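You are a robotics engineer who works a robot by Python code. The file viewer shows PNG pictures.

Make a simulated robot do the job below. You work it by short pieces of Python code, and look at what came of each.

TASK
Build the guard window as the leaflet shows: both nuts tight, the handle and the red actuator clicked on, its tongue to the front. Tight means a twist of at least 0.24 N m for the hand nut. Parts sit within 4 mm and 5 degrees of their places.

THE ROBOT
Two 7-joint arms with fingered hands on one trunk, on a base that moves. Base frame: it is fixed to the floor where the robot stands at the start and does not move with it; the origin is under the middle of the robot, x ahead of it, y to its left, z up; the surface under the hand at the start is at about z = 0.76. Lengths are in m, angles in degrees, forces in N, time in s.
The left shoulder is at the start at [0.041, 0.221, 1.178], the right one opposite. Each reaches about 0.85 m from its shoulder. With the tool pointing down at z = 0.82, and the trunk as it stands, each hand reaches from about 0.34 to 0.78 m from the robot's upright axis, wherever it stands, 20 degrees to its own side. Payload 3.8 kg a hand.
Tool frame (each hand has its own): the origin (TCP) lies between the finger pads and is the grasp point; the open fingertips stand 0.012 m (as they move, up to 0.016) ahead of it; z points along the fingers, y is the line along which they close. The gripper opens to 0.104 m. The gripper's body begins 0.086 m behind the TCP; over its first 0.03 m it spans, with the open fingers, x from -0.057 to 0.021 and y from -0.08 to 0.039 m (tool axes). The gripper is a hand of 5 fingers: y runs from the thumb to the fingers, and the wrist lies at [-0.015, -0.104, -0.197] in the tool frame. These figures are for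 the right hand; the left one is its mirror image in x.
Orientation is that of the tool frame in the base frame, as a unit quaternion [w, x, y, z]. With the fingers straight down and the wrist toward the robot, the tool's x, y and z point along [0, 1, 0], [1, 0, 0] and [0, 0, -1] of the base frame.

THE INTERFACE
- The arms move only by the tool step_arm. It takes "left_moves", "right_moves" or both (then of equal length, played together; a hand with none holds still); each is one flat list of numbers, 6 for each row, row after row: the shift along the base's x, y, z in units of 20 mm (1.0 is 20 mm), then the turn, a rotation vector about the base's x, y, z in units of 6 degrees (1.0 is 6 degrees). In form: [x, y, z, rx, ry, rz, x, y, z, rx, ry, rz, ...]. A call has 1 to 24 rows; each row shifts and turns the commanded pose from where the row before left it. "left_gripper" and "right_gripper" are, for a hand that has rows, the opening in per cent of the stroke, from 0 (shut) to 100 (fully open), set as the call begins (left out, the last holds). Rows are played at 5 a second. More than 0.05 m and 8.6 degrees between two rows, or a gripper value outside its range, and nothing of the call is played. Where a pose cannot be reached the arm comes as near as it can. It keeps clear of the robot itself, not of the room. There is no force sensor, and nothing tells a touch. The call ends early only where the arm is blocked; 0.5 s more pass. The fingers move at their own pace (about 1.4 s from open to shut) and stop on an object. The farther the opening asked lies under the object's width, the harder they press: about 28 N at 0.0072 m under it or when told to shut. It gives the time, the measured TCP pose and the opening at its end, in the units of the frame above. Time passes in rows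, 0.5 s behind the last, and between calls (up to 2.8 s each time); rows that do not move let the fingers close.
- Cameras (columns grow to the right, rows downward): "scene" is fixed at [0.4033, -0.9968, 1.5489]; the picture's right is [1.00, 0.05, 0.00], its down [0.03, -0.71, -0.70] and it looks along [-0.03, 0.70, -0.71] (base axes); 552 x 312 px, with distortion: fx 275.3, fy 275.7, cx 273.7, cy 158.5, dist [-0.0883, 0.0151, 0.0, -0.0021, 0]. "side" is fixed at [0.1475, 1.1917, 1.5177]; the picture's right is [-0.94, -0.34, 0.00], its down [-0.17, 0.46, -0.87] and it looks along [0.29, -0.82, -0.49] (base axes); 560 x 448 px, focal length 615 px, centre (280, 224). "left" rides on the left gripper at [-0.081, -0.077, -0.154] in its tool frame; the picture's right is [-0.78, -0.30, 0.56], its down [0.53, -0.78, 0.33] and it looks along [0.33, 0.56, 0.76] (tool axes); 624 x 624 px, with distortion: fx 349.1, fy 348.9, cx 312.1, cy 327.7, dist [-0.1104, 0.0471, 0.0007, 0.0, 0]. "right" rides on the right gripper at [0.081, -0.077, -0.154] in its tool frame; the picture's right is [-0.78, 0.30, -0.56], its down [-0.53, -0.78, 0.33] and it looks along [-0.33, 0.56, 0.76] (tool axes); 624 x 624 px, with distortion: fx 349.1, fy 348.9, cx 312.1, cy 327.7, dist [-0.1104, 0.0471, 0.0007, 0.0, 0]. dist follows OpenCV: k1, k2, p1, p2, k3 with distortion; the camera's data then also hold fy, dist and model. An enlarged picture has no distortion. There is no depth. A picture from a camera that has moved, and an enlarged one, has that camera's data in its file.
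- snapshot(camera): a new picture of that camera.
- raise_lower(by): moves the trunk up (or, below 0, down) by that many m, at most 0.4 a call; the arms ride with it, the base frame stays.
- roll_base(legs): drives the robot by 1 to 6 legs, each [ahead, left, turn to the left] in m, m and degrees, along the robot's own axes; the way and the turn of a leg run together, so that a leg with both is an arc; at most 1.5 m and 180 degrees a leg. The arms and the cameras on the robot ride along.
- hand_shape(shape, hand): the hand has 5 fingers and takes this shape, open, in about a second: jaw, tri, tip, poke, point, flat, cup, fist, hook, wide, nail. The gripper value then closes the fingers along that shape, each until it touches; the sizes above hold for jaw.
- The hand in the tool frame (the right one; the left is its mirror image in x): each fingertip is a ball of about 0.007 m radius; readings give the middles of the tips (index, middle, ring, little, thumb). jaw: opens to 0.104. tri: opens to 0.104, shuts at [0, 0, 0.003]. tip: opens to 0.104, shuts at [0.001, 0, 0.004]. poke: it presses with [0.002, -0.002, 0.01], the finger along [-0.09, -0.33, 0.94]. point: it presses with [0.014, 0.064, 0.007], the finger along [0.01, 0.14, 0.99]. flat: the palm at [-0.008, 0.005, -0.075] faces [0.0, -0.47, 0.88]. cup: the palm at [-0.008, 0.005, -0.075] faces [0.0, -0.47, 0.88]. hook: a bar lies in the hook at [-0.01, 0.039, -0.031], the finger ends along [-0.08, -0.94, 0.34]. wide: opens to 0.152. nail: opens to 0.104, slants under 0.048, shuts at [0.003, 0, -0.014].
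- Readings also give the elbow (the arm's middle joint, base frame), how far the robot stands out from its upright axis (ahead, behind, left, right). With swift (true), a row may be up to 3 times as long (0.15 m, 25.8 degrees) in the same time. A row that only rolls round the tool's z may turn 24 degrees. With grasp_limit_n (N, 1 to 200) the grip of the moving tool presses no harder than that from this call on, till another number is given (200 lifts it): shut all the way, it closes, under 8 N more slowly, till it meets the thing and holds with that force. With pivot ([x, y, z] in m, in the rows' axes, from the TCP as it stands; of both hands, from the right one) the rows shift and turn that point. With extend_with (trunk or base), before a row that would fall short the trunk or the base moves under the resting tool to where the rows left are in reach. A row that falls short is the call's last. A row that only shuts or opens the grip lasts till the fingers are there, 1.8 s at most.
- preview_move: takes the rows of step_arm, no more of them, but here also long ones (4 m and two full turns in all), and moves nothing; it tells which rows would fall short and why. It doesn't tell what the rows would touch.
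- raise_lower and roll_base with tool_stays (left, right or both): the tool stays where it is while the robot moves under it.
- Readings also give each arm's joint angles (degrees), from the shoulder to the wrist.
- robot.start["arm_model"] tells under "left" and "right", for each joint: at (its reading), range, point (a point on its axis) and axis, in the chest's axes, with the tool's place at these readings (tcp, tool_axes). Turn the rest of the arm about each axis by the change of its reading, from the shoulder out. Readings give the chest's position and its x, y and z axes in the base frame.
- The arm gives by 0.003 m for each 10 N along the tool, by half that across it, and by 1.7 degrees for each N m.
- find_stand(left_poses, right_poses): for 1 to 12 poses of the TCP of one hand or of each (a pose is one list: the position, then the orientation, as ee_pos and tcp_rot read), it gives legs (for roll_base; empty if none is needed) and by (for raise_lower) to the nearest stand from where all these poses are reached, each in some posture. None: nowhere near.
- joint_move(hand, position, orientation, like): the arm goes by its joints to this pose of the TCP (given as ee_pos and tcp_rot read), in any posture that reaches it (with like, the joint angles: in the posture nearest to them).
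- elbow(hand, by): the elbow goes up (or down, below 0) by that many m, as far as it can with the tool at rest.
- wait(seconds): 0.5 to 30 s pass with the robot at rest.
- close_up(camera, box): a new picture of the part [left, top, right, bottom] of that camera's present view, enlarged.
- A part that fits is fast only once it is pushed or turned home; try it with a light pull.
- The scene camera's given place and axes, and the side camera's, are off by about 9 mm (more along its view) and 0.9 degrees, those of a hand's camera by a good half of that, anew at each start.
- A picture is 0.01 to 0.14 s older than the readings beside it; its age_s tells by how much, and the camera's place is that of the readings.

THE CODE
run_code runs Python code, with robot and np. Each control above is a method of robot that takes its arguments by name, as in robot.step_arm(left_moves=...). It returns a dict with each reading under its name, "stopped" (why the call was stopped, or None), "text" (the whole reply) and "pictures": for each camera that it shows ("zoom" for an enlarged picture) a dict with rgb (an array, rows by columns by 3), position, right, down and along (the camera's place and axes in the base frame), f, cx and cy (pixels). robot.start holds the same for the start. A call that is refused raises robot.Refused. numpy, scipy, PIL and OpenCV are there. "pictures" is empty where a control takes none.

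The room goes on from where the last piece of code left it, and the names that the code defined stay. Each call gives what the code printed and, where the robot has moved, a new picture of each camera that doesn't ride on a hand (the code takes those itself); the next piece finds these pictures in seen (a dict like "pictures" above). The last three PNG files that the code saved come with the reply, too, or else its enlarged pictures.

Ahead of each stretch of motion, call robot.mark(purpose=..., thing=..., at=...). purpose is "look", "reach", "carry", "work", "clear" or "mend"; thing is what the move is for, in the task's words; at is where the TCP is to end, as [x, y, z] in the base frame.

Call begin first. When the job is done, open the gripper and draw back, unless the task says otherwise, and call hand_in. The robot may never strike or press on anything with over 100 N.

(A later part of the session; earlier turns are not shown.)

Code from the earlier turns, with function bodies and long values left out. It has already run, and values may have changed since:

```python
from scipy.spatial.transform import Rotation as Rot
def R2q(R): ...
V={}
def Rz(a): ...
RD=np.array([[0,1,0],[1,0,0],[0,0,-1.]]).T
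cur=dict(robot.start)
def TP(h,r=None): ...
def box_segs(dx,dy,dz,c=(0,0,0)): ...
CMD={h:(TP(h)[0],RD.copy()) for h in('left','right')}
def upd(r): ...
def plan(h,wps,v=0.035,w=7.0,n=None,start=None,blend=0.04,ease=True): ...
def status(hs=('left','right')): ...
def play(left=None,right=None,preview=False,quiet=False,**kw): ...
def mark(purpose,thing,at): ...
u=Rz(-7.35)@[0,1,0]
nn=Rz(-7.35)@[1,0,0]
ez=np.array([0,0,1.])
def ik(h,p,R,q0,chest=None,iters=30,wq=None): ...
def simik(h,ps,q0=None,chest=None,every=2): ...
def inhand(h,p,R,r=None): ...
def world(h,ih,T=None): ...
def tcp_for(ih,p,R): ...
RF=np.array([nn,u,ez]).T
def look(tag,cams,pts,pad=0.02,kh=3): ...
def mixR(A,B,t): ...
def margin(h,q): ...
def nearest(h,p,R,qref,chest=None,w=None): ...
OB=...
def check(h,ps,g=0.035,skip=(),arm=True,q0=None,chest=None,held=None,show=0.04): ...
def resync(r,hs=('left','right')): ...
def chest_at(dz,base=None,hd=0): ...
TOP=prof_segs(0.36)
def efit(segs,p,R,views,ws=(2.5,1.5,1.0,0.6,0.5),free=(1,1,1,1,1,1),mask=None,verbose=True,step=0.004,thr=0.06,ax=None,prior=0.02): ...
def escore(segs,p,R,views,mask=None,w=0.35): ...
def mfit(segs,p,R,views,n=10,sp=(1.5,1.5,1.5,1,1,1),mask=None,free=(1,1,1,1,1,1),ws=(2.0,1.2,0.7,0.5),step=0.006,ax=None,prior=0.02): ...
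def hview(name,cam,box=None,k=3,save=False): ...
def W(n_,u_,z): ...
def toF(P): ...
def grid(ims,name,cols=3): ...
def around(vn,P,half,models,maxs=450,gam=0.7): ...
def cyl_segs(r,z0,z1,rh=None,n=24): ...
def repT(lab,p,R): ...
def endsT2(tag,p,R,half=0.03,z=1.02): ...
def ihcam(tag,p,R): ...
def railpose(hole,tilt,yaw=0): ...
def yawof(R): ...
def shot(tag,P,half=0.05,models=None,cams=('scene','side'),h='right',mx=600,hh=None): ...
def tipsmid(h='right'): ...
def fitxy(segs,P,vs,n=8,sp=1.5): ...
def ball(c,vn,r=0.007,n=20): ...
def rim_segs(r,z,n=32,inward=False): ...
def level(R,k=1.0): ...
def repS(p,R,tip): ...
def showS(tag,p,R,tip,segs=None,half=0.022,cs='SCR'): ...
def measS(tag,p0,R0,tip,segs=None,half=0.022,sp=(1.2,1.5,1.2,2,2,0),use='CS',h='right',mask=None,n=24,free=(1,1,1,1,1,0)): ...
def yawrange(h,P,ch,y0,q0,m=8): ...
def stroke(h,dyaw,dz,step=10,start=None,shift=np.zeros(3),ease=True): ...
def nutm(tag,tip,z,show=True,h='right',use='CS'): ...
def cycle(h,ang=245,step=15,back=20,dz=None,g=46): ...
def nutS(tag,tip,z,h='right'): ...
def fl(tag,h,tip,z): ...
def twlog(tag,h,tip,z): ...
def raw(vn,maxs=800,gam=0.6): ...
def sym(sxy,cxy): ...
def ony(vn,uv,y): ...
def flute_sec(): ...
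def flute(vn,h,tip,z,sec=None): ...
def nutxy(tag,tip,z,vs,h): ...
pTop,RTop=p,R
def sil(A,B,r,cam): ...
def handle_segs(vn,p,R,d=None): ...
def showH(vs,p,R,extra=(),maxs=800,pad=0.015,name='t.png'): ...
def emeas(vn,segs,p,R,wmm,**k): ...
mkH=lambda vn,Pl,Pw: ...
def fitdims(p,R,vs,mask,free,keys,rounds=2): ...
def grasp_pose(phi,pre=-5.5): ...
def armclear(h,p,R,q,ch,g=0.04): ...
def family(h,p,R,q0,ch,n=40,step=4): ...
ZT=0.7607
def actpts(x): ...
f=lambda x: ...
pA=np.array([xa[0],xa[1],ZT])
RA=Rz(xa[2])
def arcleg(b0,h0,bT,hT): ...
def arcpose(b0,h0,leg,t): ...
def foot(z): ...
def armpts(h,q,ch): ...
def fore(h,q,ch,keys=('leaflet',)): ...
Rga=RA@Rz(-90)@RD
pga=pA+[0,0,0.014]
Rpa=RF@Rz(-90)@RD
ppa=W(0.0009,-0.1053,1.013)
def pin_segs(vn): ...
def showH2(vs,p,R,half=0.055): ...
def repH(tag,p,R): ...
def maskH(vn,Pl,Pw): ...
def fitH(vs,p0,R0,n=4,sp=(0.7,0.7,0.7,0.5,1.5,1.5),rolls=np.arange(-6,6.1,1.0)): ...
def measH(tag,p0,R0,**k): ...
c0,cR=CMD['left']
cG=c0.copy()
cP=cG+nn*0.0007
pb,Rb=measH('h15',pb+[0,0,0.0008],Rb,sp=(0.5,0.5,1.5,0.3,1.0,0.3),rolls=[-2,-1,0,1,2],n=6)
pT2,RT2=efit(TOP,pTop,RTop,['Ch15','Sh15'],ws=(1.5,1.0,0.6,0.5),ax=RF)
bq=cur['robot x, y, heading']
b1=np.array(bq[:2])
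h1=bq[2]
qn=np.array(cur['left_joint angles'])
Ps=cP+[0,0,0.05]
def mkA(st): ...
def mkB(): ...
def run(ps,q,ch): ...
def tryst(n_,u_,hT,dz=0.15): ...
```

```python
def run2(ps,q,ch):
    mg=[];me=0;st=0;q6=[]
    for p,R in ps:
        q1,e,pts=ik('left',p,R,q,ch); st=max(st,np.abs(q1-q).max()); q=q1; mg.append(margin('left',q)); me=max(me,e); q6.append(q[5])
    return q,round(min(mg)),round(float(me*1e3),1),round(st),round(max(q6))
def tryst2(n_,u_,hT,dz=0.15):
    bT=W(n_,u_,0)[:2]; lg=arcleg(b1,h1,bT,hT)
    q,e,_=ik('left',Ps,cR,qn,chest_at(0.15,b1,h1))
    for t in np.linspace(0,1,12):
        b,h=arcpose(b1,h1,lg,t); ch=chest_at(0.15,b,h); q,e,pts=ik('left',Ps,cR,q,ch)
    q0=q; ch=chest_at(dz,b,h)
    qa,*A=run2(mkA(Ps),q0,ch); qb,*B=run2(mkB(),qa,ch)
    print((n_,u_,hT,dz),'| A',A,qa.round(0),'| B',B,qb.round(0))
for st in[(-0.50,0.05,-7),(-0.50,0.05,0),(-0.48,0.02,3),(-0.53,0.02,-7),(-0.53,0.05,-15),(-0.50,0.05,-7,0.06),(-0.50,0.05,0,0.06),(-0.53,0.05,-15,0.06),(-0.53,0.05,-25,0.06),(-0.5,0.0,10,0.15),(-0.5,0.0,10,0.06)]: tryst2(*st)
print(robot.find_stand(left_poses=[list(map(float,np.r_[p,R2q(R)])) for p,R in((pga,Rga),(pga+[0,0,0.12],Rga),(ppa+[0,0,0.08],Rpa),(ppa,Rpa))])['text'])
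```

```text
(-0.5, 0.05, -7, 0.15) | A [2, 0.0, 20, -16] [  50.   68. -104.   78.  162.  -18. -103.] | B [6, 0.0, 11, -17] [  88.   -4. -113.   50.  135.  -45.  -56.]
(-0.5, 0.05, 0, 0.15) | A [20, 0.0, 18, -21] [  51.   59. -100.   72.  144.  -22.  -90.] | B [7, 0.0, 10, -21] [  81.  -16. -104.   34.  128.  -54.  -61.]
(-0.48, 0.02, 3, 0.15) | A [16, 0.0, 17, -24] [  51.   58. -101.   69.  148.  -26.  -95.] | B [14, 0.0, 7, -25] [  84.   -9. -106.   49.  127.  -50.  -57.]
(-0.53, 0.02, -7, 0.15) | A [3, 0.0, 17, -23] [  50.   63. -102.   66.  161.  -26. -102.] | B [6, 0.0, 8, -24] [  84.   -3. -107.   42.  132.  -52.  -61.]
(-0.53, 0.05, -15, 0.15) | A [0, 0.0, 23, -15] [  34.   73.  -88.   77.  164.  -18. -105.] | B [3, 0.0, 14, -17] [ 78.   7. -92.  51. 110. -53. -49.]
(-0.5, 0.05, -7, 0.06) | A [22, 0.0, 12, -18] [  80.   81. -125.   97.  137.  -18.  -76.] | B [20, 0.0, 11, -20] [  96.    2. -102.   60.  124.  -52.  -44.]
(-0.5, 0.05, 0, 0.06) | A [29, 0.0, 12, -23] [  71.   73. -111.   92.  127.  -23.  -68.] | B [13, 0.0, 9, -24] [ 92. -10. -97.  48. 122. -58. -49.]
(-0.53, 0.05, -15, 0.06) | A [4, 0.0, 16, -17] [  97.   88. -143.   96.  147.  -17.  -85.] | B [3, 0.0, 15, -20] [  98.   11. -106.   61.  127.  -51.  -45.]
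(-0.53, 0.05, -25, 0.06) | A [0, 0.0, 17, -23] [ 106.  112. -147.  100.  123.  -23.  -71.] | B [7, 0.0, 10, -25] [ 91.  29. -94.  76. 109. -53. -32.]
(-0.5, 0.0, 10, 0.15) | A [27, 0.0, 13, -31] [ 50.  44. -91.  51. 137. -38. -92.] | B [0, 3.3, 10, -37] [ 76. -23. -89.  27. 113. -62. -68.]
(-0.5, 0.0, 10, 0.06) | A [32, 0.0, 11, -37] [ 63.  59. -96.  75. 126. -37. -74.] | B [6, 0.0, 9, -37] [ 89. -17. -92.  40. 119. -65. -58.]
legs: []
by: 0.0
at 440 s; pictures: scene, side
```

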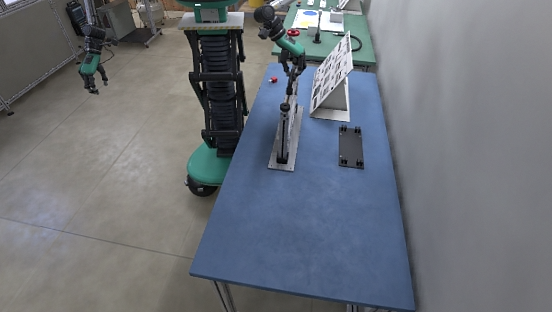

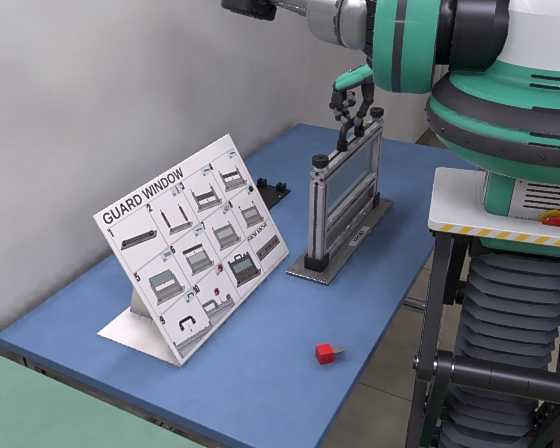

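```python
cN=cP-[0,0,0.002]
mark('clear','handle',Ps)
r=play(left=[(cN,cR)],quiet=True)
r=play(left=[(cN,cR)]+plan('left',[(Ps,cR)],v=0.03),left_gripper=42)
pb,Rb=measH('h16',pb,Rb,sp=(0.5,0.5,0.7,0.3,1.0,0.3),rolls=[-1,0,1],n=4)
bT=W(-0.48,0.025,0)[:2]; hT=3.0
bq=cur['robot x, y, heading']; l3=[float(x) for x in arcleg(np.array(bq[:2]),bq[2],bT,hT)]; print(l3,bT)
mark('reach','red actuator',pga)
r=robot.roll_base(legs=[l3],tool_stays='left'); print(r['stopped'])
resync(r,('right',)); upd(r); status(); print(cur['robot x, y, heading'],toF(np.r_[cur['robot x, y, heading'][:2],0]),cur['chest position'])
```

```text
t 442.3 4 rows
left [ 0.4451 -0.0588  1.0995] err mm [-1.4 -0.1 -1.1] deg [ 0.01  0.16 -0.24] w 0.0441 elbow [0.5754, 0.1975, 1.3608] q [104.5, 67.7, -112.4, 124.0, 62.2, -104.6, 132.0]
[(88, np.float64(-0.4)), (88, np.float64(-0.4)), (88, np.float64(-0.4)), (88, np.float64(-0.4)), (88, np.float64(-0.4)), (88, np.float64(-0.4)), (88, np.float64(-0.4)), (88, np.float64(-0.4)), (88, np.float64(-0.4)), (88, np.float64(-0.4)), (88, np.float64(-0.4)), (79, np.float64(0.5))]
CS feet centre [  0.4  -0.4 999.3] rot(n,u,z) [ 0.18  0.58 -0.34] bar in tool [-1.4  1.8 56.1] | feet R [  0.1 -50.4 999.2] L [  0.7  49.6 999.5]
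[0.10969963756165968, -0.3130768234873897, 88.0] [-0.0271  0.0261]
None
left [ 0.445  -0.0611  1.0994] err mm [-1.5 -2.4 -1.2] deg [-0.25 -0.07 -0.72] w 0.0441 elbow [0.2636, 0.2806, 1.3682] q [99.2, 9.5, -104.5, 94.8, 59.6, -68.7, 84.7]
right [ 0.2468 -0.4359  0.9278] err mm [ 0.6 -3.4 -1.9] deg [-0.16  0.01  0.87] w 0.0522 elbow [-0.0846, -0.4762, 1.3601] q [66.1, 113.7, -114.8, 123.6, 13.1, -22.0, 78.6]
[-0.0281, 0.0221, 2.6] [-0.4805  0.0209  0.    ] [-0.0561, 0.0225, 1.3328]
at 455 s; pictures: scene, side, t.png
```

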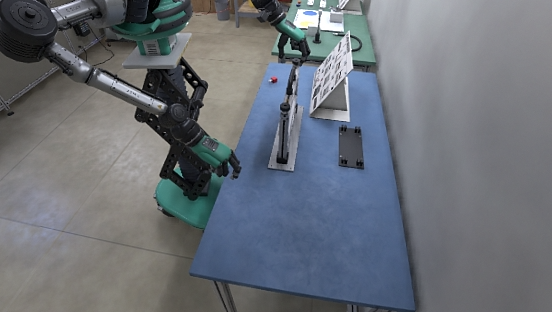

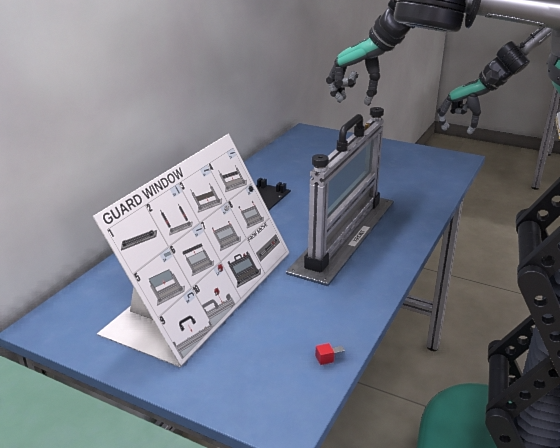

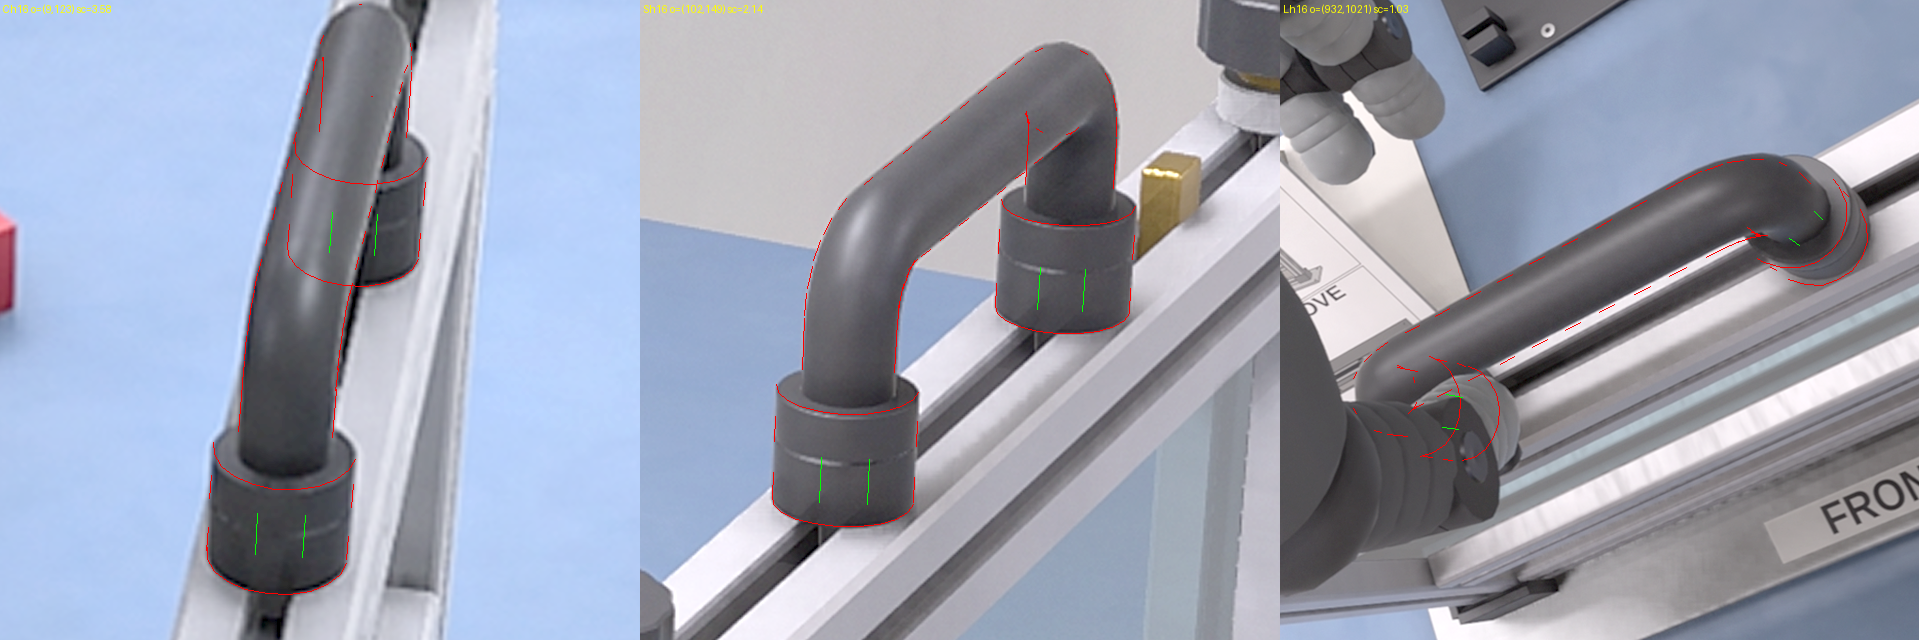

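```python
CMD['left']=(TP('left')[0]+[0,0.001,0.001],CMD['left'][1])
AD=dict(a=0.026,b=0.026,h=0.023,L=0.023,w=0.013,zt=0.0165)
def act_segs(d=None):
    d=d or AD
    return box_segs(d['a'],d['b'],d['h'],(0,0,d['h']/2))+[s for s in box_segs(d['L'],d['w'],0.003,(-d['a']/2-d['L']/2,0,d['zt']-0.0015)) if not(abs(s[0][0]+d['a']/2)<1e-6 and abs(s[1][0]+d['a']/2)<1e-6)]
ACT=act_segs()
vs=look('a1',['scene','side'],[pA],0.05)
pA2,RA2=efit(ACT,pA,RA,vs,ws=(2,1.2,0.7,0.5),free=(1,1,0,0,0,1),step=0.002); print(pA2,np.degrees(np.arctan2(RA2[1,0],RA2[0,0])))
grid([around(vn,pA2+[0,0,0.012],0.04,[(ACT,pA2,RA2)],maxs=500) for vn in vs+['Lp1']],'t.png',3)
Rga=RA2@Rz(-90)@RD; pga=pA2+[0,0,0.0195]
c0,cR=CMD['left']
psA=plan('left',[(W(-0.03,0.22,1.08),mixR(cR,Rga,0.45),0.09),(pga+[0.0,0.0,0.14],mixR(cR,Rga,0.95),0.07),(pga+[0,0,0.05],Rga)],v=0.036)
check('left',psA,g=0.028,show=0.08); simik('left',psA,every=2)
play(left=psA+[(pga+[0,0,0.025],Rga),(pga,Rga)],preview=True)
```

```text
{'Ca1': (106, 0.64), 'Sa1': (144, 0.11)}
[0.3671 0.3758 0.7607] 36.91723298220272
clear: {'table': (58, 17, 'hand0'), 'studL': (48, 5, 'hand0'), 'top': (60, 6, 'hand0'), 'act': (36, 17, 'hand0'), 'nutL': (35, 6, 'hand0'), 'handle': (32, 2, 'hand0')} | q_end [  66.   66. -112.   81.  144.  -25.  -87.] min margin 20 err 0.0
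0 [ 0.445 -0.041  1.099] [ 100.   13. -105.   98.   59.  -67.   83.] err 0.0 elbow [0.259 0.299 1.371] wrist [ 0.344 -0.01   1.296]
2 [0.445 0.026 1.092] [ 101.   28. -108.  107.   58.  -60.   74.] err 0.0 elbow [0.237 0.368 1.372] wrist [0.348 0.068 1.29 ]
4 [0.444 0.094 1.086] [ 102.   41. -111.  112.   60.  -52.   61.] err 0.0 elbow [0.202 0.426 1.368] wrist [0.352 0.146 1.283]
6 [0.438 0.159 1.068] [ 102.   53. -114.  115.   64.  -43.   44.] err 0.0 elbow [0.159 0.471 1.36 ] wrist [0.352 0.222 1.265]
8 [0.424 0.218 1.038] [ 101.   63. -119.  114.   71.  -35.   24.] err 0.0 elbow [0.119 0.5   1.347] wrist [0.345 0.289 1.235]
10 [0.405 0.271 0.999] [  99.   70. -123.  111.   83.  -29.    0.] err 0.0 elbow [0.086 0.516 1.335] wrist [0.334 0.349 1.196]
12 [0.386 0.323 0.959] [  94.   75. -123.  105.  103.  -26.  -31.] err 0.0 elbow [0.063 0.525 1.322] wrist [0.323 0.408 1.157]
14 [0.37  0.369 0.912] [  83.   75. -119.   96.  125.  -27.  -63.] err 0.0 elbow [0.059 0.525 1.305] wrist [0.315 0.459 1.11 ]
16 [0.367 0.376 0.846] [  69.   68. -114.   84.  141.  -25.  -83.] err 0.0 elbow [0.084 0.511 1.272] wrist [0.316 0.468 1.043]
17 [0.367 0.376 0.83 ] [  66.   66. -112.   81.  144.  -25.  -87.] err 0.0 elbow [0.089 0.506 1.262] wrist [0.316 0.468 1.027]
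20 rows; every row is in reach
left fingertips at the last pose, as now bent (base frame): [[0.377, 0.347, 0.775], [0.391, 0.357, 0.775], [0.384, 0.396, 0.834], [0.391, 0.404, 0.841], [0.35, 0.4, 0.776]]
at 455 s; pictures: scene, side, t.png
```

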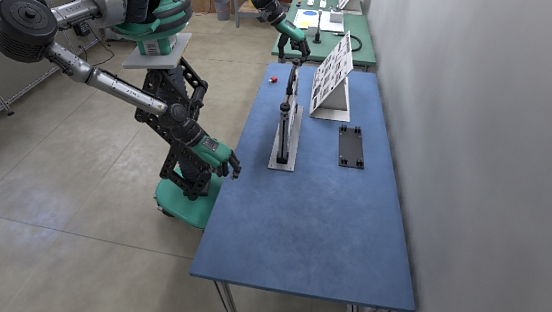

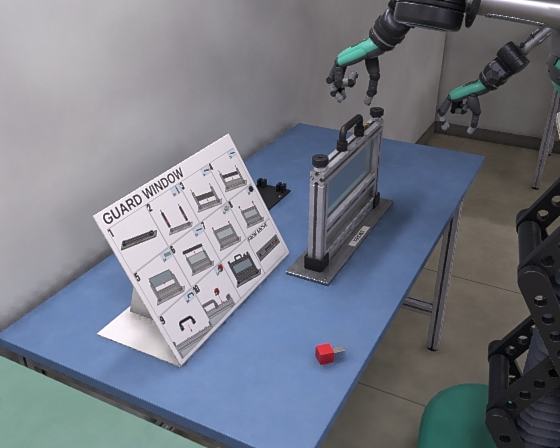

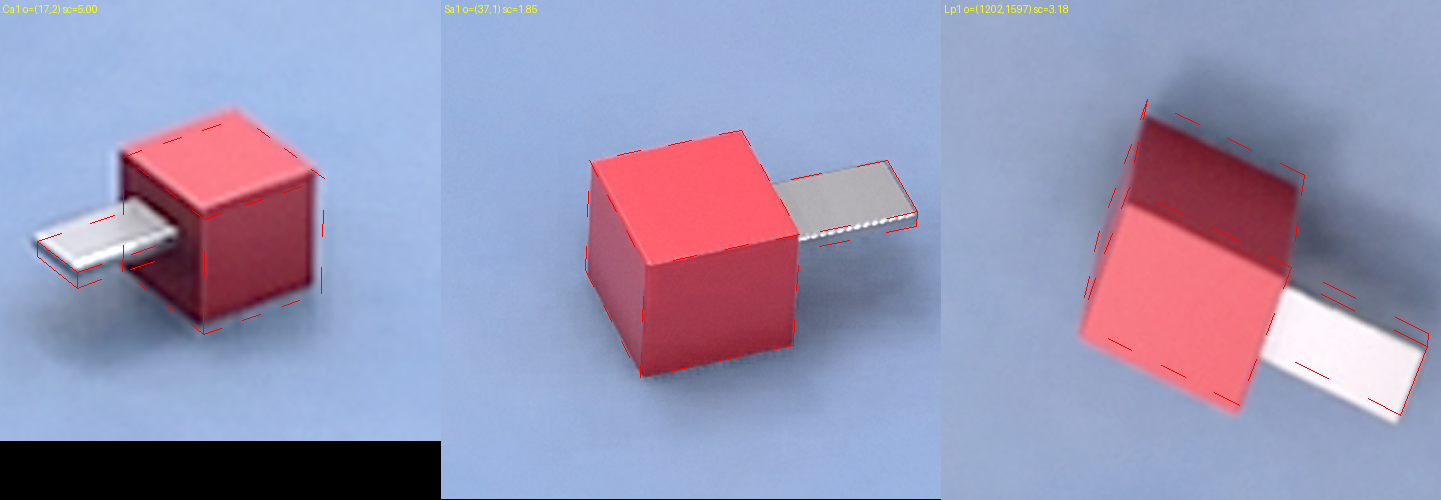

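```python
r=play(left=psA)
vs=look('a2',['scene','side'],[pA,pA+[0,0,0.06]],0.05); hview('La2','left',[-30,-30,654,654],k=3); vs+=['La2']
grid([around(vn,pA2+[0,0,0.012],0.045,[(ACT,pA2,RA2)],maxs=640) for vn in vs],'t.png',3)
```

```text
t 459.0 18 rows
left [0.3678 0.3756 0.8295] err mm [ 0.7 -0.2 -0.7] deg [-0.22 -0.07 -0.66] w 0.0441 elbow [0.0871, 0.5055, 1.257] q [62.2, 65.6, -107.3, 80.2, 141.0, -26.0, -85.7]
at 459 s; pictures: scene, side, t.png
```

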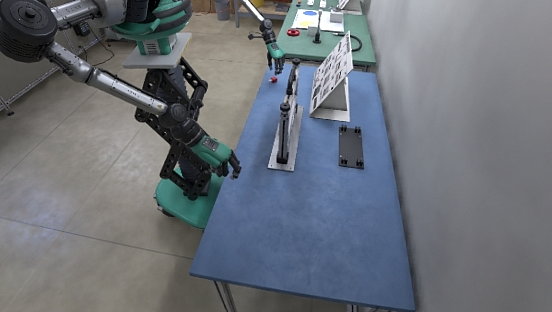

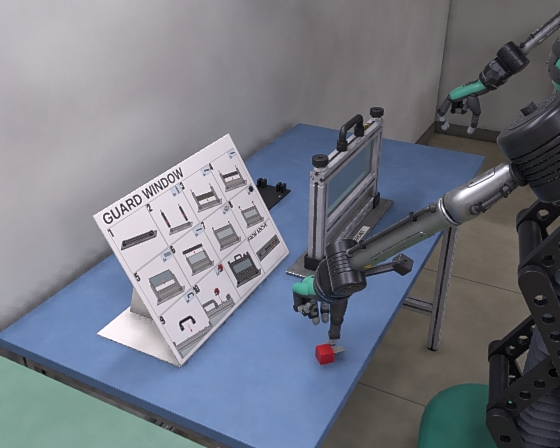

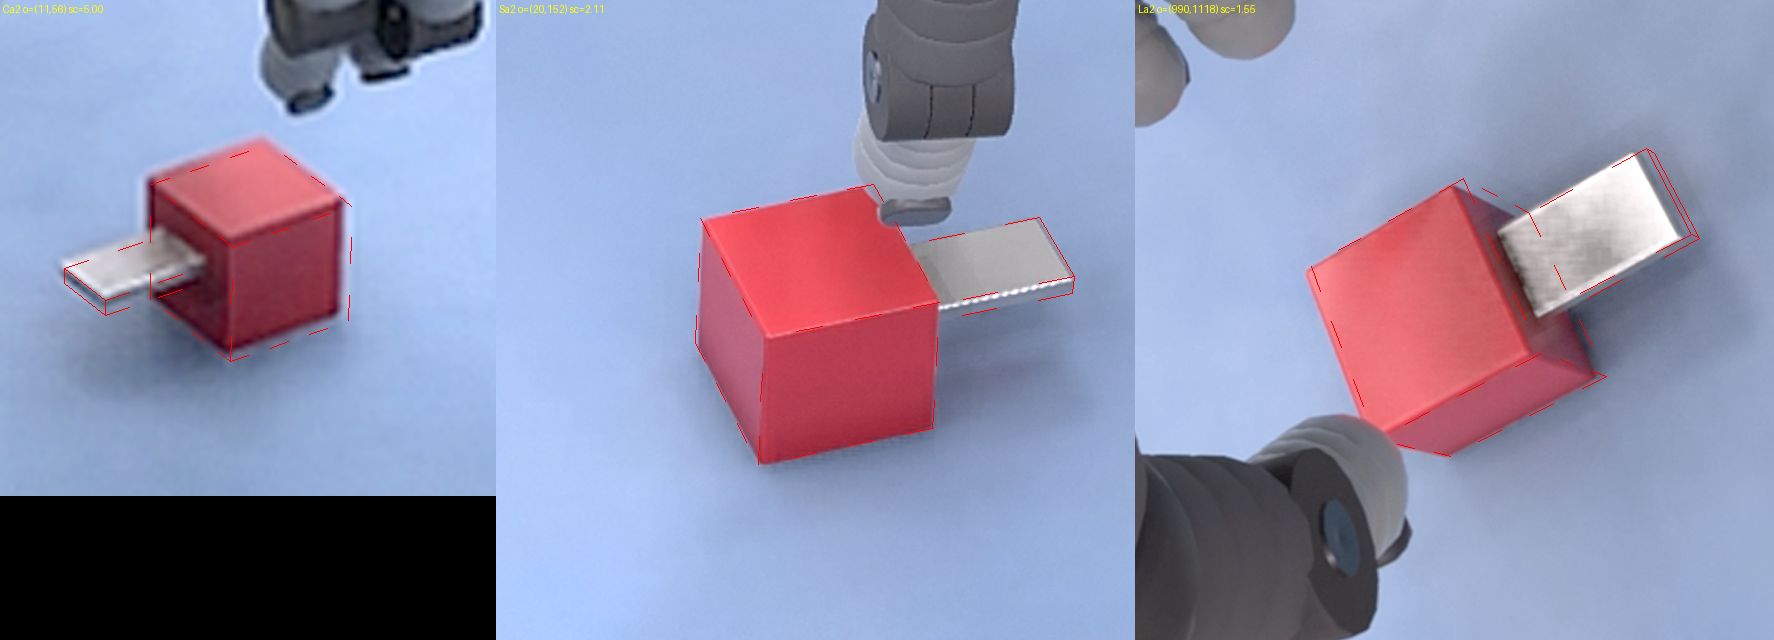

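```python
def act_segs(d=None):
    d=d or AD; t=d.get('t',0.002)
    return box_segs(d['a'],d['b'],d['h'],(0,0,d['h']/2))+[s for s in box_segs(d['L'],d['w'],t,(-d['a']/2-d['L']/2,0,d['zt']-t/2)) if not(abs(s[0][0]+d['a']/2)<1e-6 and abs(s[1][0]+d['a']/2)<1e-6) and s[0][2]>d['zt']-1e-4 and s[1][2]>d['zt']-1e-4]
PP={vn:(pA2,RA2) for vn in('Sa2','La2','Ca2')}
for it in range(2):
    for k in('a','b','h','L','w','zt'):
        best=None; v0=AD[k]
        for d in(-0.001,-0.0005,0,0.0005,0.001):
            AD[k]=v0+d; S=act_segs(); Q={vn:efit(S,*PP[vn],[vn],ws=(1.5,0.8,0.5),free=(1,1,0,0,0,1),step=0.002,verbose=False) for vn in('Sa2','La2')}
            sc=sum(escore(S,*Q[vn],[vn],None) for vn in Q)
            if best is None or sc>best[0]: best=(sc,AD[k],Q)
        AD[k]=best[1]; PP.update(best[2])
    print(round(best[0]),{k:round(v*1e3,1) for k,v in AD.items()})
ACT=act_segs(); PP['Ca2']=efit(ACT,*PP['Ca2'],['Ca2'],ws=(2.5,1.5,0.8,0.5),free=(1,1,0,0,0,1),step=0.002,verbose=False)
for vn,(p,R) in PP.items(): print(vn,p,np.degrees(np.arctan2(R[1,0],R[0,0])).round(1))
grid([around(vn,pA2+[0,0,0.012],0.04,[(ACT,*PP[vn])],maxs=640) for vn in vs],'t.png',3)
```

```text
142 {'a': 25.5, 'b': 25.5, 'h': 24.0, 'L': 22.5, 'w': 13.5, 'zt': 17.0}
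142 {'a': 25.5, 'b': 25.5, 'h': 24.0, 'L': 22.5, 'w': 13.5, 'zt': 17.0}
Sa2 [0.3668 0.3767 0.7607] 36.7
La2 [0.368  0.3765 0.7607] 37.0
Ca2 [0.3658 0.377  0.7607] 37.7
at 459 s; pictures: t.png
```

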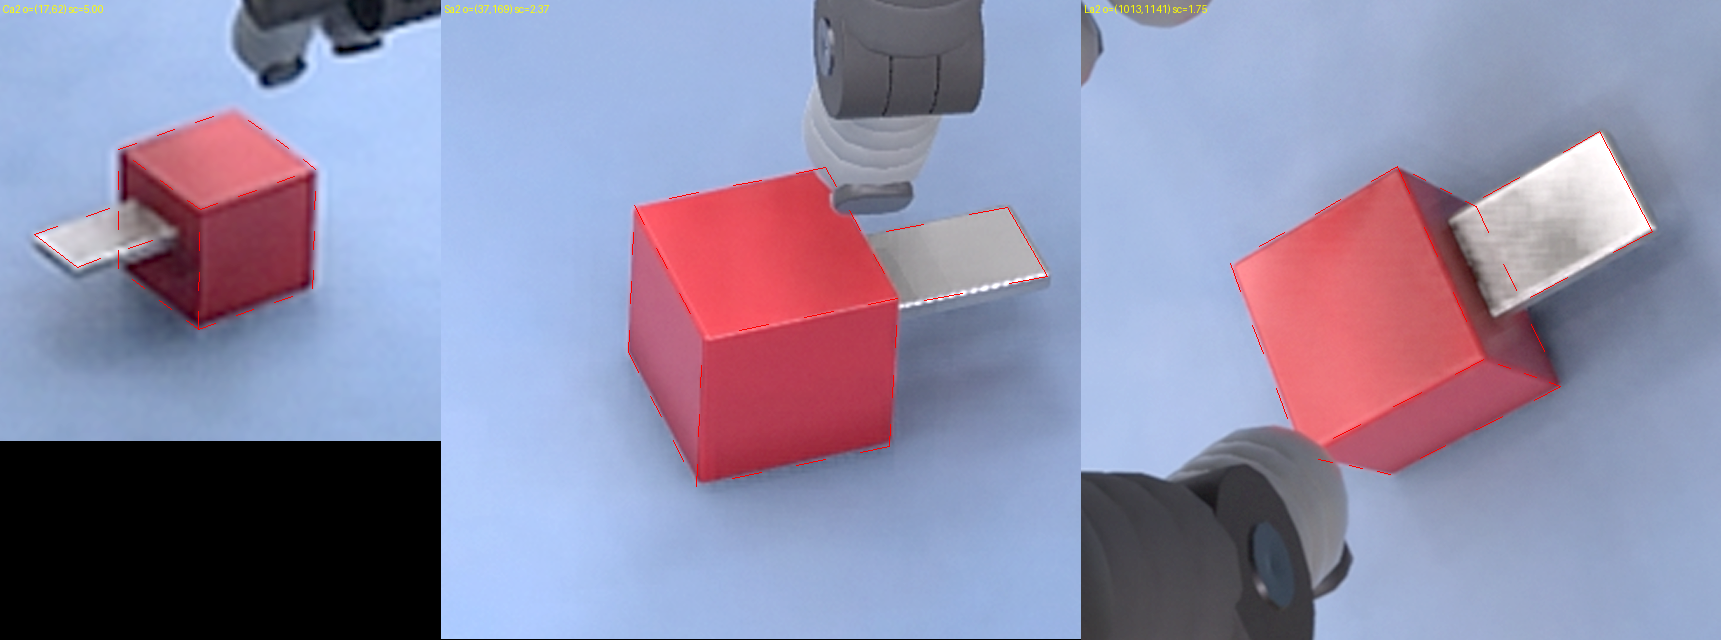

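```python
pA3=np.r_[(0.6*PP['La2'][0]+0.4*PP['Sa2'][0])[:2],ZT]; RA3=Rz(37.0)
Rga=RA3@Rz(-90)@RD; pga=pA3+[0,0,0.0195]
off=np.array([-0.0003,0.0005,0.0009]); Rc=Rz(0.45)@Rga
r=play(left=plan('left',[(pga+off,Rc)],v=0.02))
tp,tR=TP('left'); print('block centre in tool',(tR.T@(pA3+[0,0,0.012]-tp)*1e3).round(1))
r=play(left=[CMD['left']]*3,left_gripper=0,grasp_limit_n=16); print(cur['left_fingertips'])
vs=look('a3',['scene','side'],[pA,pA+[0,0,0.06]],0.05); hview('La3','left',[-30,-30,654,654],k=3); vs+=['La3']
grid([around(vn,pA2+[0,0,0.015],0.04,[(ACT,pA3,RA3)],maxs=640) for vn in vs],'t.png',3)
```

```text
t 460.1 4 rows
left [0.3683 0.3757 0.7807] err mm [ 1.1 -1.4 -0.4] deg [-0.25  0.03 -0.73] w 0.0441 elbow [0.0938, 0.4893, 1.2171] q [50.3, 59.4, -97.4, 69.9, 143.7, -27.1, -92.5]
block centre in tool [-0.1 -1.2  8. ]
t 462.0 3 rows
left [0.3683 0.376  0.7808] err mm [ 1.1 -1.1 -0.3] deg [-0.22 -0.07 -0.62] w 0.0205 elbow [0.0938, 0.4893, 1.2171] q [50.3, 59.4, -97.4, 70.0, 143.7, -27.0, -92.5]
[[-0.0078, 0.0151, 0.0041], [0.0079, 0.0156, 0.003], [0.0253, -0.0071, -0.0602], [0.0359, -0.0082, -0.067], [0.0, -0.0202, 0.0017]]
at 462 s; pictures: scene, side, t.png
```

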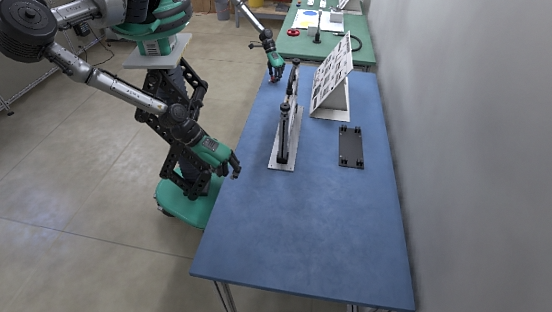

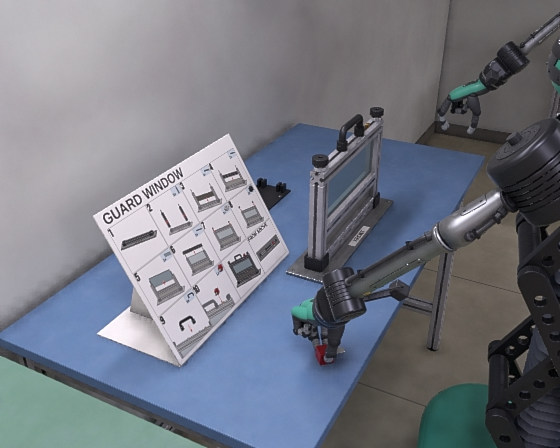

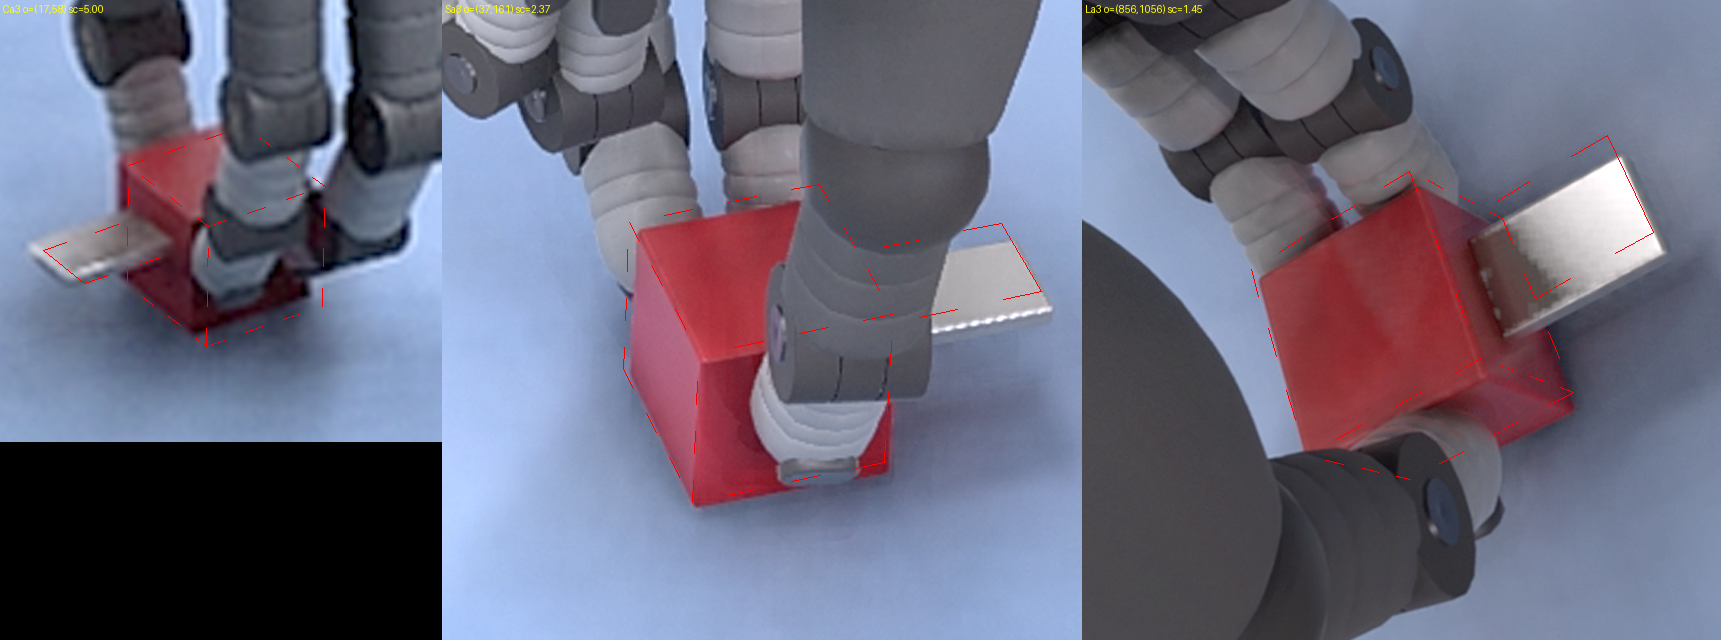

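```python
tp,tR=TP('left')
pa_,Ra_=mfit(ACT,pA3-tR[:,1]*0.0018,RA3,['Sa3','La3','Ca3'],n=16,sp=(1,1,0.3,1,1,1),step=0.002,ws=(1.5,1.0,0.6,0.5))
def repA(tag,p,R):
    tp,tR=TP('left'); e=Rot.from_matrix(RF.T@R).as_rotvec(degrees=True)
    print(tag,'bottom centre',(toF(p)*1e3).round(1),'rot(n,u,z)',e.round(2),'| in tool',(tR.T@(p-tp)*1e3).round(1),Rot.from_matrix((Rz(-90)@RD)@(tR.T@R)).as_rotvec(degrees=True).round(1))
repA('held',pa_,Ra_); ihA=inhand('left',pa_,Ra_)
pAs=W(0.0007,-0.1054,0.9990); RAs=RF.copy()
pp,Rp=tcp_for(ihA,pAs+[0,0,0.028],RAs); print(pp,Rot.from_matrix(Rp@RD.T).as_euler('ZYX',degrees=True))
c0,cR=CMD['left']
AP=np.array([[x,y,z] for x in(-0.036,-0.013,0.013) for y in(-0.013,0.013) for z in(0,0.024)]); heldA=AP@ihA[1].T+ihA[0]
psB=plan('left',[(c0+[0,0,0.07],cR,0.05),(W(-0.085,0.21,1.06),mixR(cR,Rp,0.45),0.14),(W(-0.03,-0.095,1.105),Rp,0.04),(pp+[0,0,0.025],Rp,0.015),(pp,Rp)],v=0.037)
check('left',psB,g=0.019,held=heldA,show=0.08,skip=('act',)); simik('left',psB,every=2)
play(left=psB+[(pp-[0,0,0.034],Rp)],preview=True)
grid([around(vn,pA2+[0,0,0.015],0.04,[(ACT,pa_,Ra_)],maxs=640) for vn in vs],'t.png',3)
```

```text
scores [(115, np.float64(0.0)), (114, np.float64(0.0)), (113, np.float64(0.1)), (113, np.float64(0.1)), (113, np.float64(0.1)), (113, np.float64(0.1))]
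{'Sa3': (42, 0.11), 'La3': (46, 0.09), 'Ca3': (43, 0.68)}
held bottom centre [-134.7  424.5  760.8] rot(n,u,z) [ 1.08  0.43 42.21] | in tool [-0.2 -3.2 20. ] [ 1.4 -0.1 -1.9]
[ 0.4331 -0.1672  1.047 ] [-95.3733  -1.356   -0.0982]
clear: {'table': (21, 0, 'held'), 'postL': (73, 9, 'hand12'), 'studL': (46, 10, 'hand12'), 'pane': (53, 20, 'held'), 'top': (28, 20, 'held'), 'postR': (66, 20, 'held'), 'studR': (34, 20, 'hand0'), 'nutR': (20, 20, 'hand0'), 'nutL': (32, 10, 'hand12'), 'handle': (17, 20, 'hand25')} | q_end [ 84.  -7. -98.  52. 118. -53. -50.] min margin 16 err 0.0
0 [0.367 0.377 0.801] [  54.   63. -100.   75.  141.  -26.  -87.] err 0.0 elbow [0.087 0.499 1.233] wrist [0.316 0.469 0.999]
2 [0.369 0.357 0.87 ] [  69.   70. -109.   90.  128.  -26.  -71.] err 0.0 elbow [0.075 0.517 1.276] wrist [0.32  0.451 1.067]
4 [0.374 0.304 0.921] [  79.   70. -113.   99.  116.  -29.  -56.] err 0.0 elbow [0.082 0.518 1.296] wrist [0.333 0.402 1.118]
6 [0.379 0.251 0.972] [  87.   67. -113.  106.  109.  -34.  -45.] err 0.0 elbow [0.097 0.512 1.312] wrist [0.346 0.352 1.169]
8 [0.384 0.192 1.017] [  92.   61. -112.  109.  107.  -38.  -37.] err 0.0 elbow [0.125 0.498 1.325] wrist [0.36  0.297 1.213]
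10 [0.389 0.127 1.051] [  95.   52. -109.  108.  107.  -40.  -31.] err 0.0 elbow [0.163 0.47  1.338] wrist [0.374 0.234 1.247]
12 [0.393 0.057 1.073] [  96.   41. -107.  104.  109.  -42.  -29.] err 0.0 elbow [0.204 0.427 1.346] wrist [0.389 0.166 1.269]
14 [ 0.397 -0.015  1.085] [  95.   28. -104.   96.  112.  -44.  -30.] err 0.0 elbow [0.238 0.371 1.346] wrist [0.403 0.093 1.281]
16 [ 0.401 -0.088  1.096] [  93.   14. -100.   84.  115.  -47.  -34.] err 0.0 elbow [0.26  0.305 1.342] wrist [0.418 0.02  1.291]
18 [ 0.415 -0.156  1.093] [ 90.  -1. -97.  65. 118. -52. -43.] err 0.0 elbow [0.265 0.227 1.325] wrist [ 0.44  -0.049  1.287]
20 [ 0.433 -0.167  1.047] [ 84.  -7. -98.  52. 118. -53. -50.] err 0.0 elbow [0.259 0.196 1.296] wrist [ 0.459 -0.06   1.242]
22 rows; every row is in reach
left fingertips at the last pose, as now bent (base frame): [[0.424, -0.182, 1.009], [0.44, -0.184, 1.01], [0.46, -0.162, 1.072], [0.471, -0.162, 1.079], [0.436, -0.148, 1.01]]
at 462 s; pictures: scene, side, t.png
```

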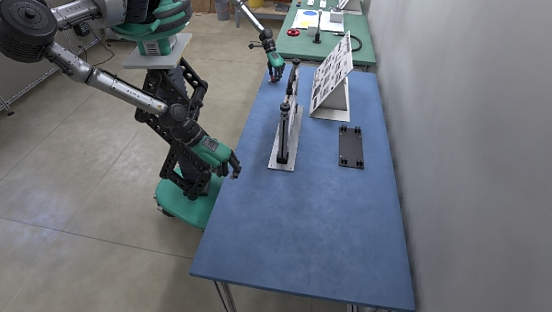

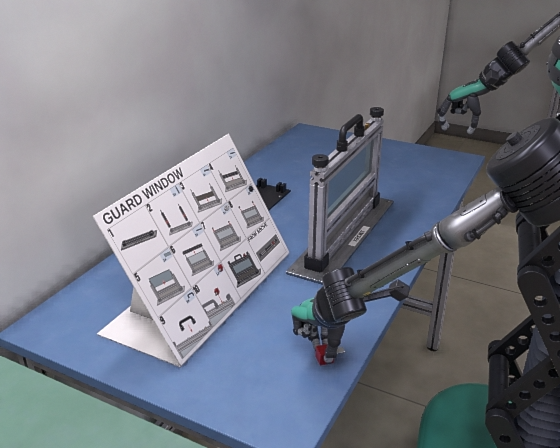

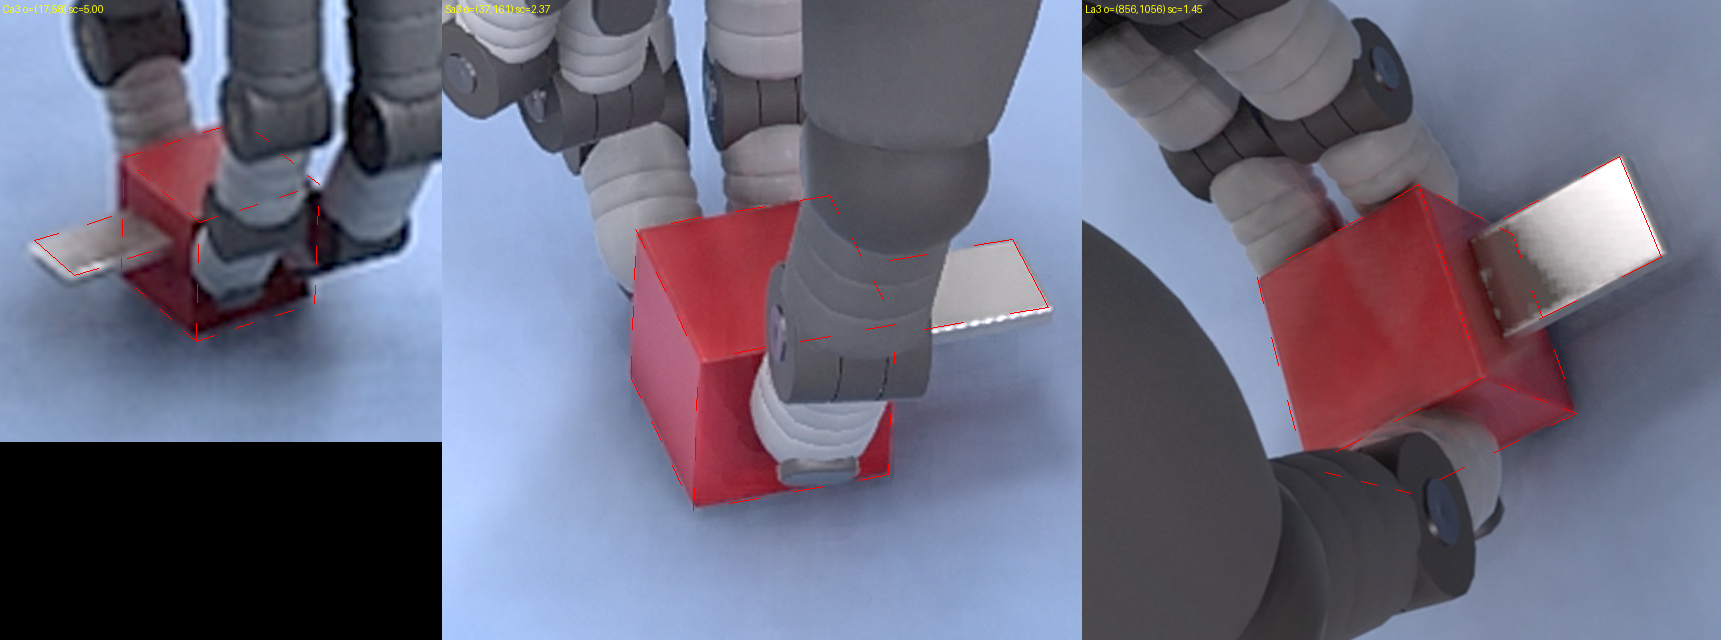

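```python
mark('carry','red actuator',tcp_for(ihA,pAs,RAs)[0])
r=play(left=psB); print(cur['left_fingertips'])
PEG=box_segs(0.0076,0.0116,0.0098,(0,0,0.0049))
def measA(tag,p0,R0,n=20,sp=(1.2,1.2,1.2,1,1,1)):
    vs=look(tag,['scene','side'],[p0+u*s*0.08+ez*z+nn*t for s in(-1,1) for z in(-0.05,0.06) for t in(-0.04,0.02)],0.015); hview('L'+tag,'left',[-30,-30,654,654],k=3); vs=vs+['L'+tag]
    p,R=mfit(ACT,p0,R0,vs,n=n,sp=sp,step=0.002,ws=(1.5,1.0,0.6,0.5),ax=RF); repA('all',p,R); showA(vs,p,R); return p,R
def showA(vs,p,R,half=0.04): grid([around(vn,p+[0,0,0.003],half,[(ACT,p,R),(PEG,pAs,RF)],maxs=640) for vn in vs],'t.png',3)
pa_,Ra_=measA('a4',*world('left',ihA))
```

```text
t 466.7 21 rows
left [ 0.4332 -0.1675  1.0476] err mm [ 0.1 -0.3  0.6] deg [ 0.09  0.06 -0.59] w 0.0188 elbow [0.2566, 0.1939, 1.2905] q [82.4, -7.0, -95.0, 52.0, 115.0, -54.2, -50.2]
[[-0.0092, 0.0143, 0.0038], [0.0092, 0.015, 0.0028], [0.0254, -0.0043, -0.0649], [0.0368, -0.0057, -0.0709], [0.0009, -0.0213, 0.003]]
scores [(100, np.float64(0.0)), (98, np.float64(0.0)), (98, np.float64(0.2)), (98, np.float64(0.2)), (98, np.float64(0.1)), (97, np.float64(0.1))]
{'Ca4': (11, 0.75), 'Sa4': (50, 0.13), 'La4': (46, 0.12)}
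all bottom centre [   1.5 -107.4 1026.5] rot(n,u,z) [-0.18 -1.18 -1.84] | in tool [ 0.4 -1.5 21.1] [ 1.1 -1.3 -3.2]
at 467 s; pictures: scene, side, t.png
```

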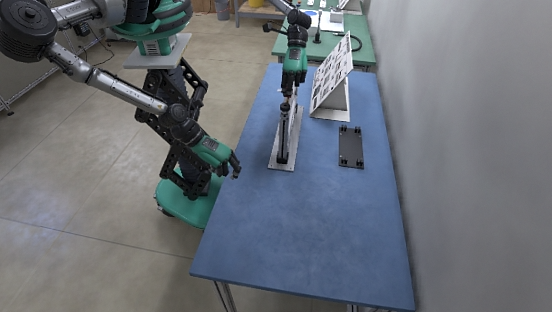

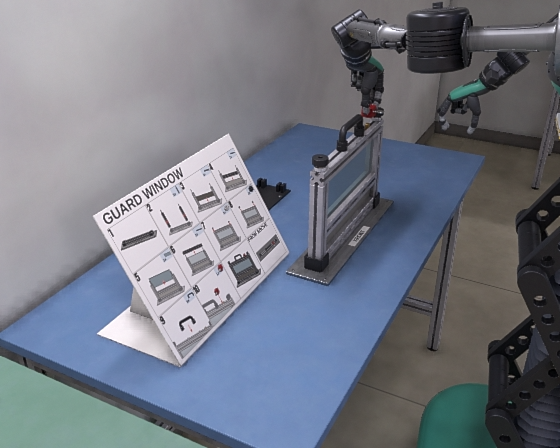

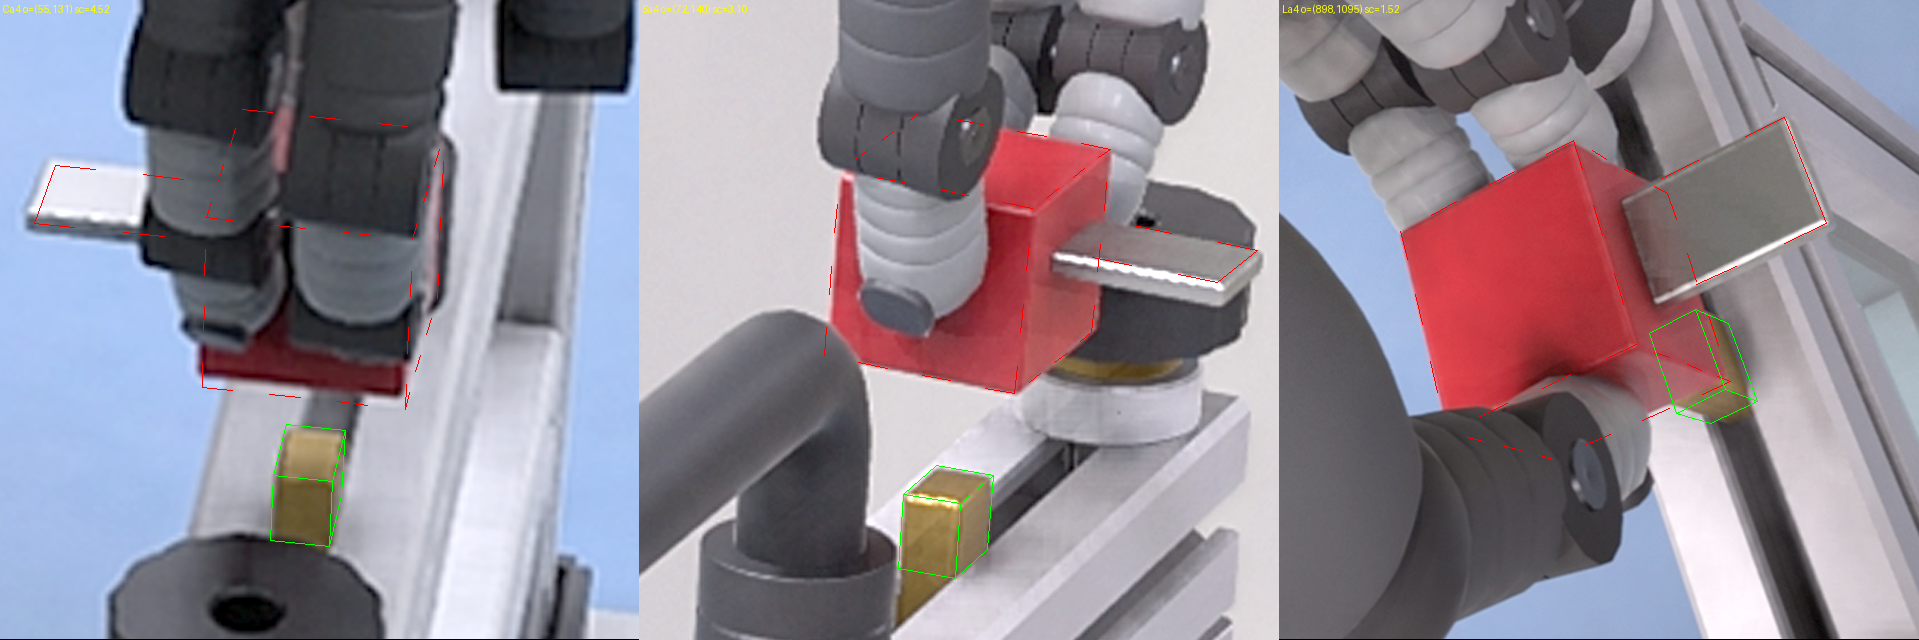

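```python
def maskA(vn,Pl,Pw):
    if vn[0]=='C': return not (Pl[0]<-0.022 or (Pl[2]<0.0035 and Pl[1]<-0.012))
    if vn[0]=='S': return Pl[0]>-0.006 and Pl[2]>0.020
    return False
def fitA(vs,p,R):
    V[vs[0]]['occ']=np.zeros((0,4)); V[vs[1]]['occ']=np.zeros((0,4))
    p1,R1=mfit(ACT,p,R,vs[:2],n=12,sp=(1,1.2,1,0,0,0),free=(1,1,1,0,0,0),step=0.002,ws=(1.5,1.0,0.6,0.5),ax=RF,mask=maskA); repA('CS t',p1,R1)
    p2,R2=efit(ACT,p1,R1,vs[:2],ws=(0.8,0.6,0.5),step=0.002,mask=maskA,ax=RF,prior=0.3); repA('CS 6',p2,R2)
    return p1,R1,p2,R2
vs=['Ca4','Sa4','La4']
p1_,R1_,p2_,R2_=fitA(vs,pa_,Ra_)
pk,Rk=efit(PEG,pAs,RF,vs[:2],ws=(1.0,0.6,0.5),free=(1,1,1,0,0,0),step=0.0015,ax=RF,mask=lambda vn,Pl,Pw:Pl[2]<0.002); print('peg',(toF(pk)*1e3).round(2))
showA(vs,p2_,R2_)
```

```text
scores [(46, np.float64(0.0)), (46, np.float64(0.0)), (45, np.float64(0.0)), (45, np.float64(0.0)), (45, np.float64(0.0)), (45, np.float64(0.0))]
{'Ca4': (17, 0.12), 'Sa4': (50, 0.11)}
CS t bottom centre [   0.7 -105.8 1027.1] rot(n,u,z) [-0.18 -1.18 -1.84] | in tool [-0.3 -3.1 20.5] [ 1.1 -1.3 -3.2]
{'Ca4': (34, 0.09), 'Sa4': (99, 0.09)}
CS 6 bottom centre [   0.8 -105.9 1027.1] rot(n,u,z) [-0.43 -1.33 -1.24] | in tool [-0.3 -3.  20.5] [ 0.8 -1.5 -2.6]
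{'Ca4': (31, 0.17), 'Sa4': (39, 0.17)}
peg [   0.73 -105.44  998.63]
at 467 s; pictures: t.png
```

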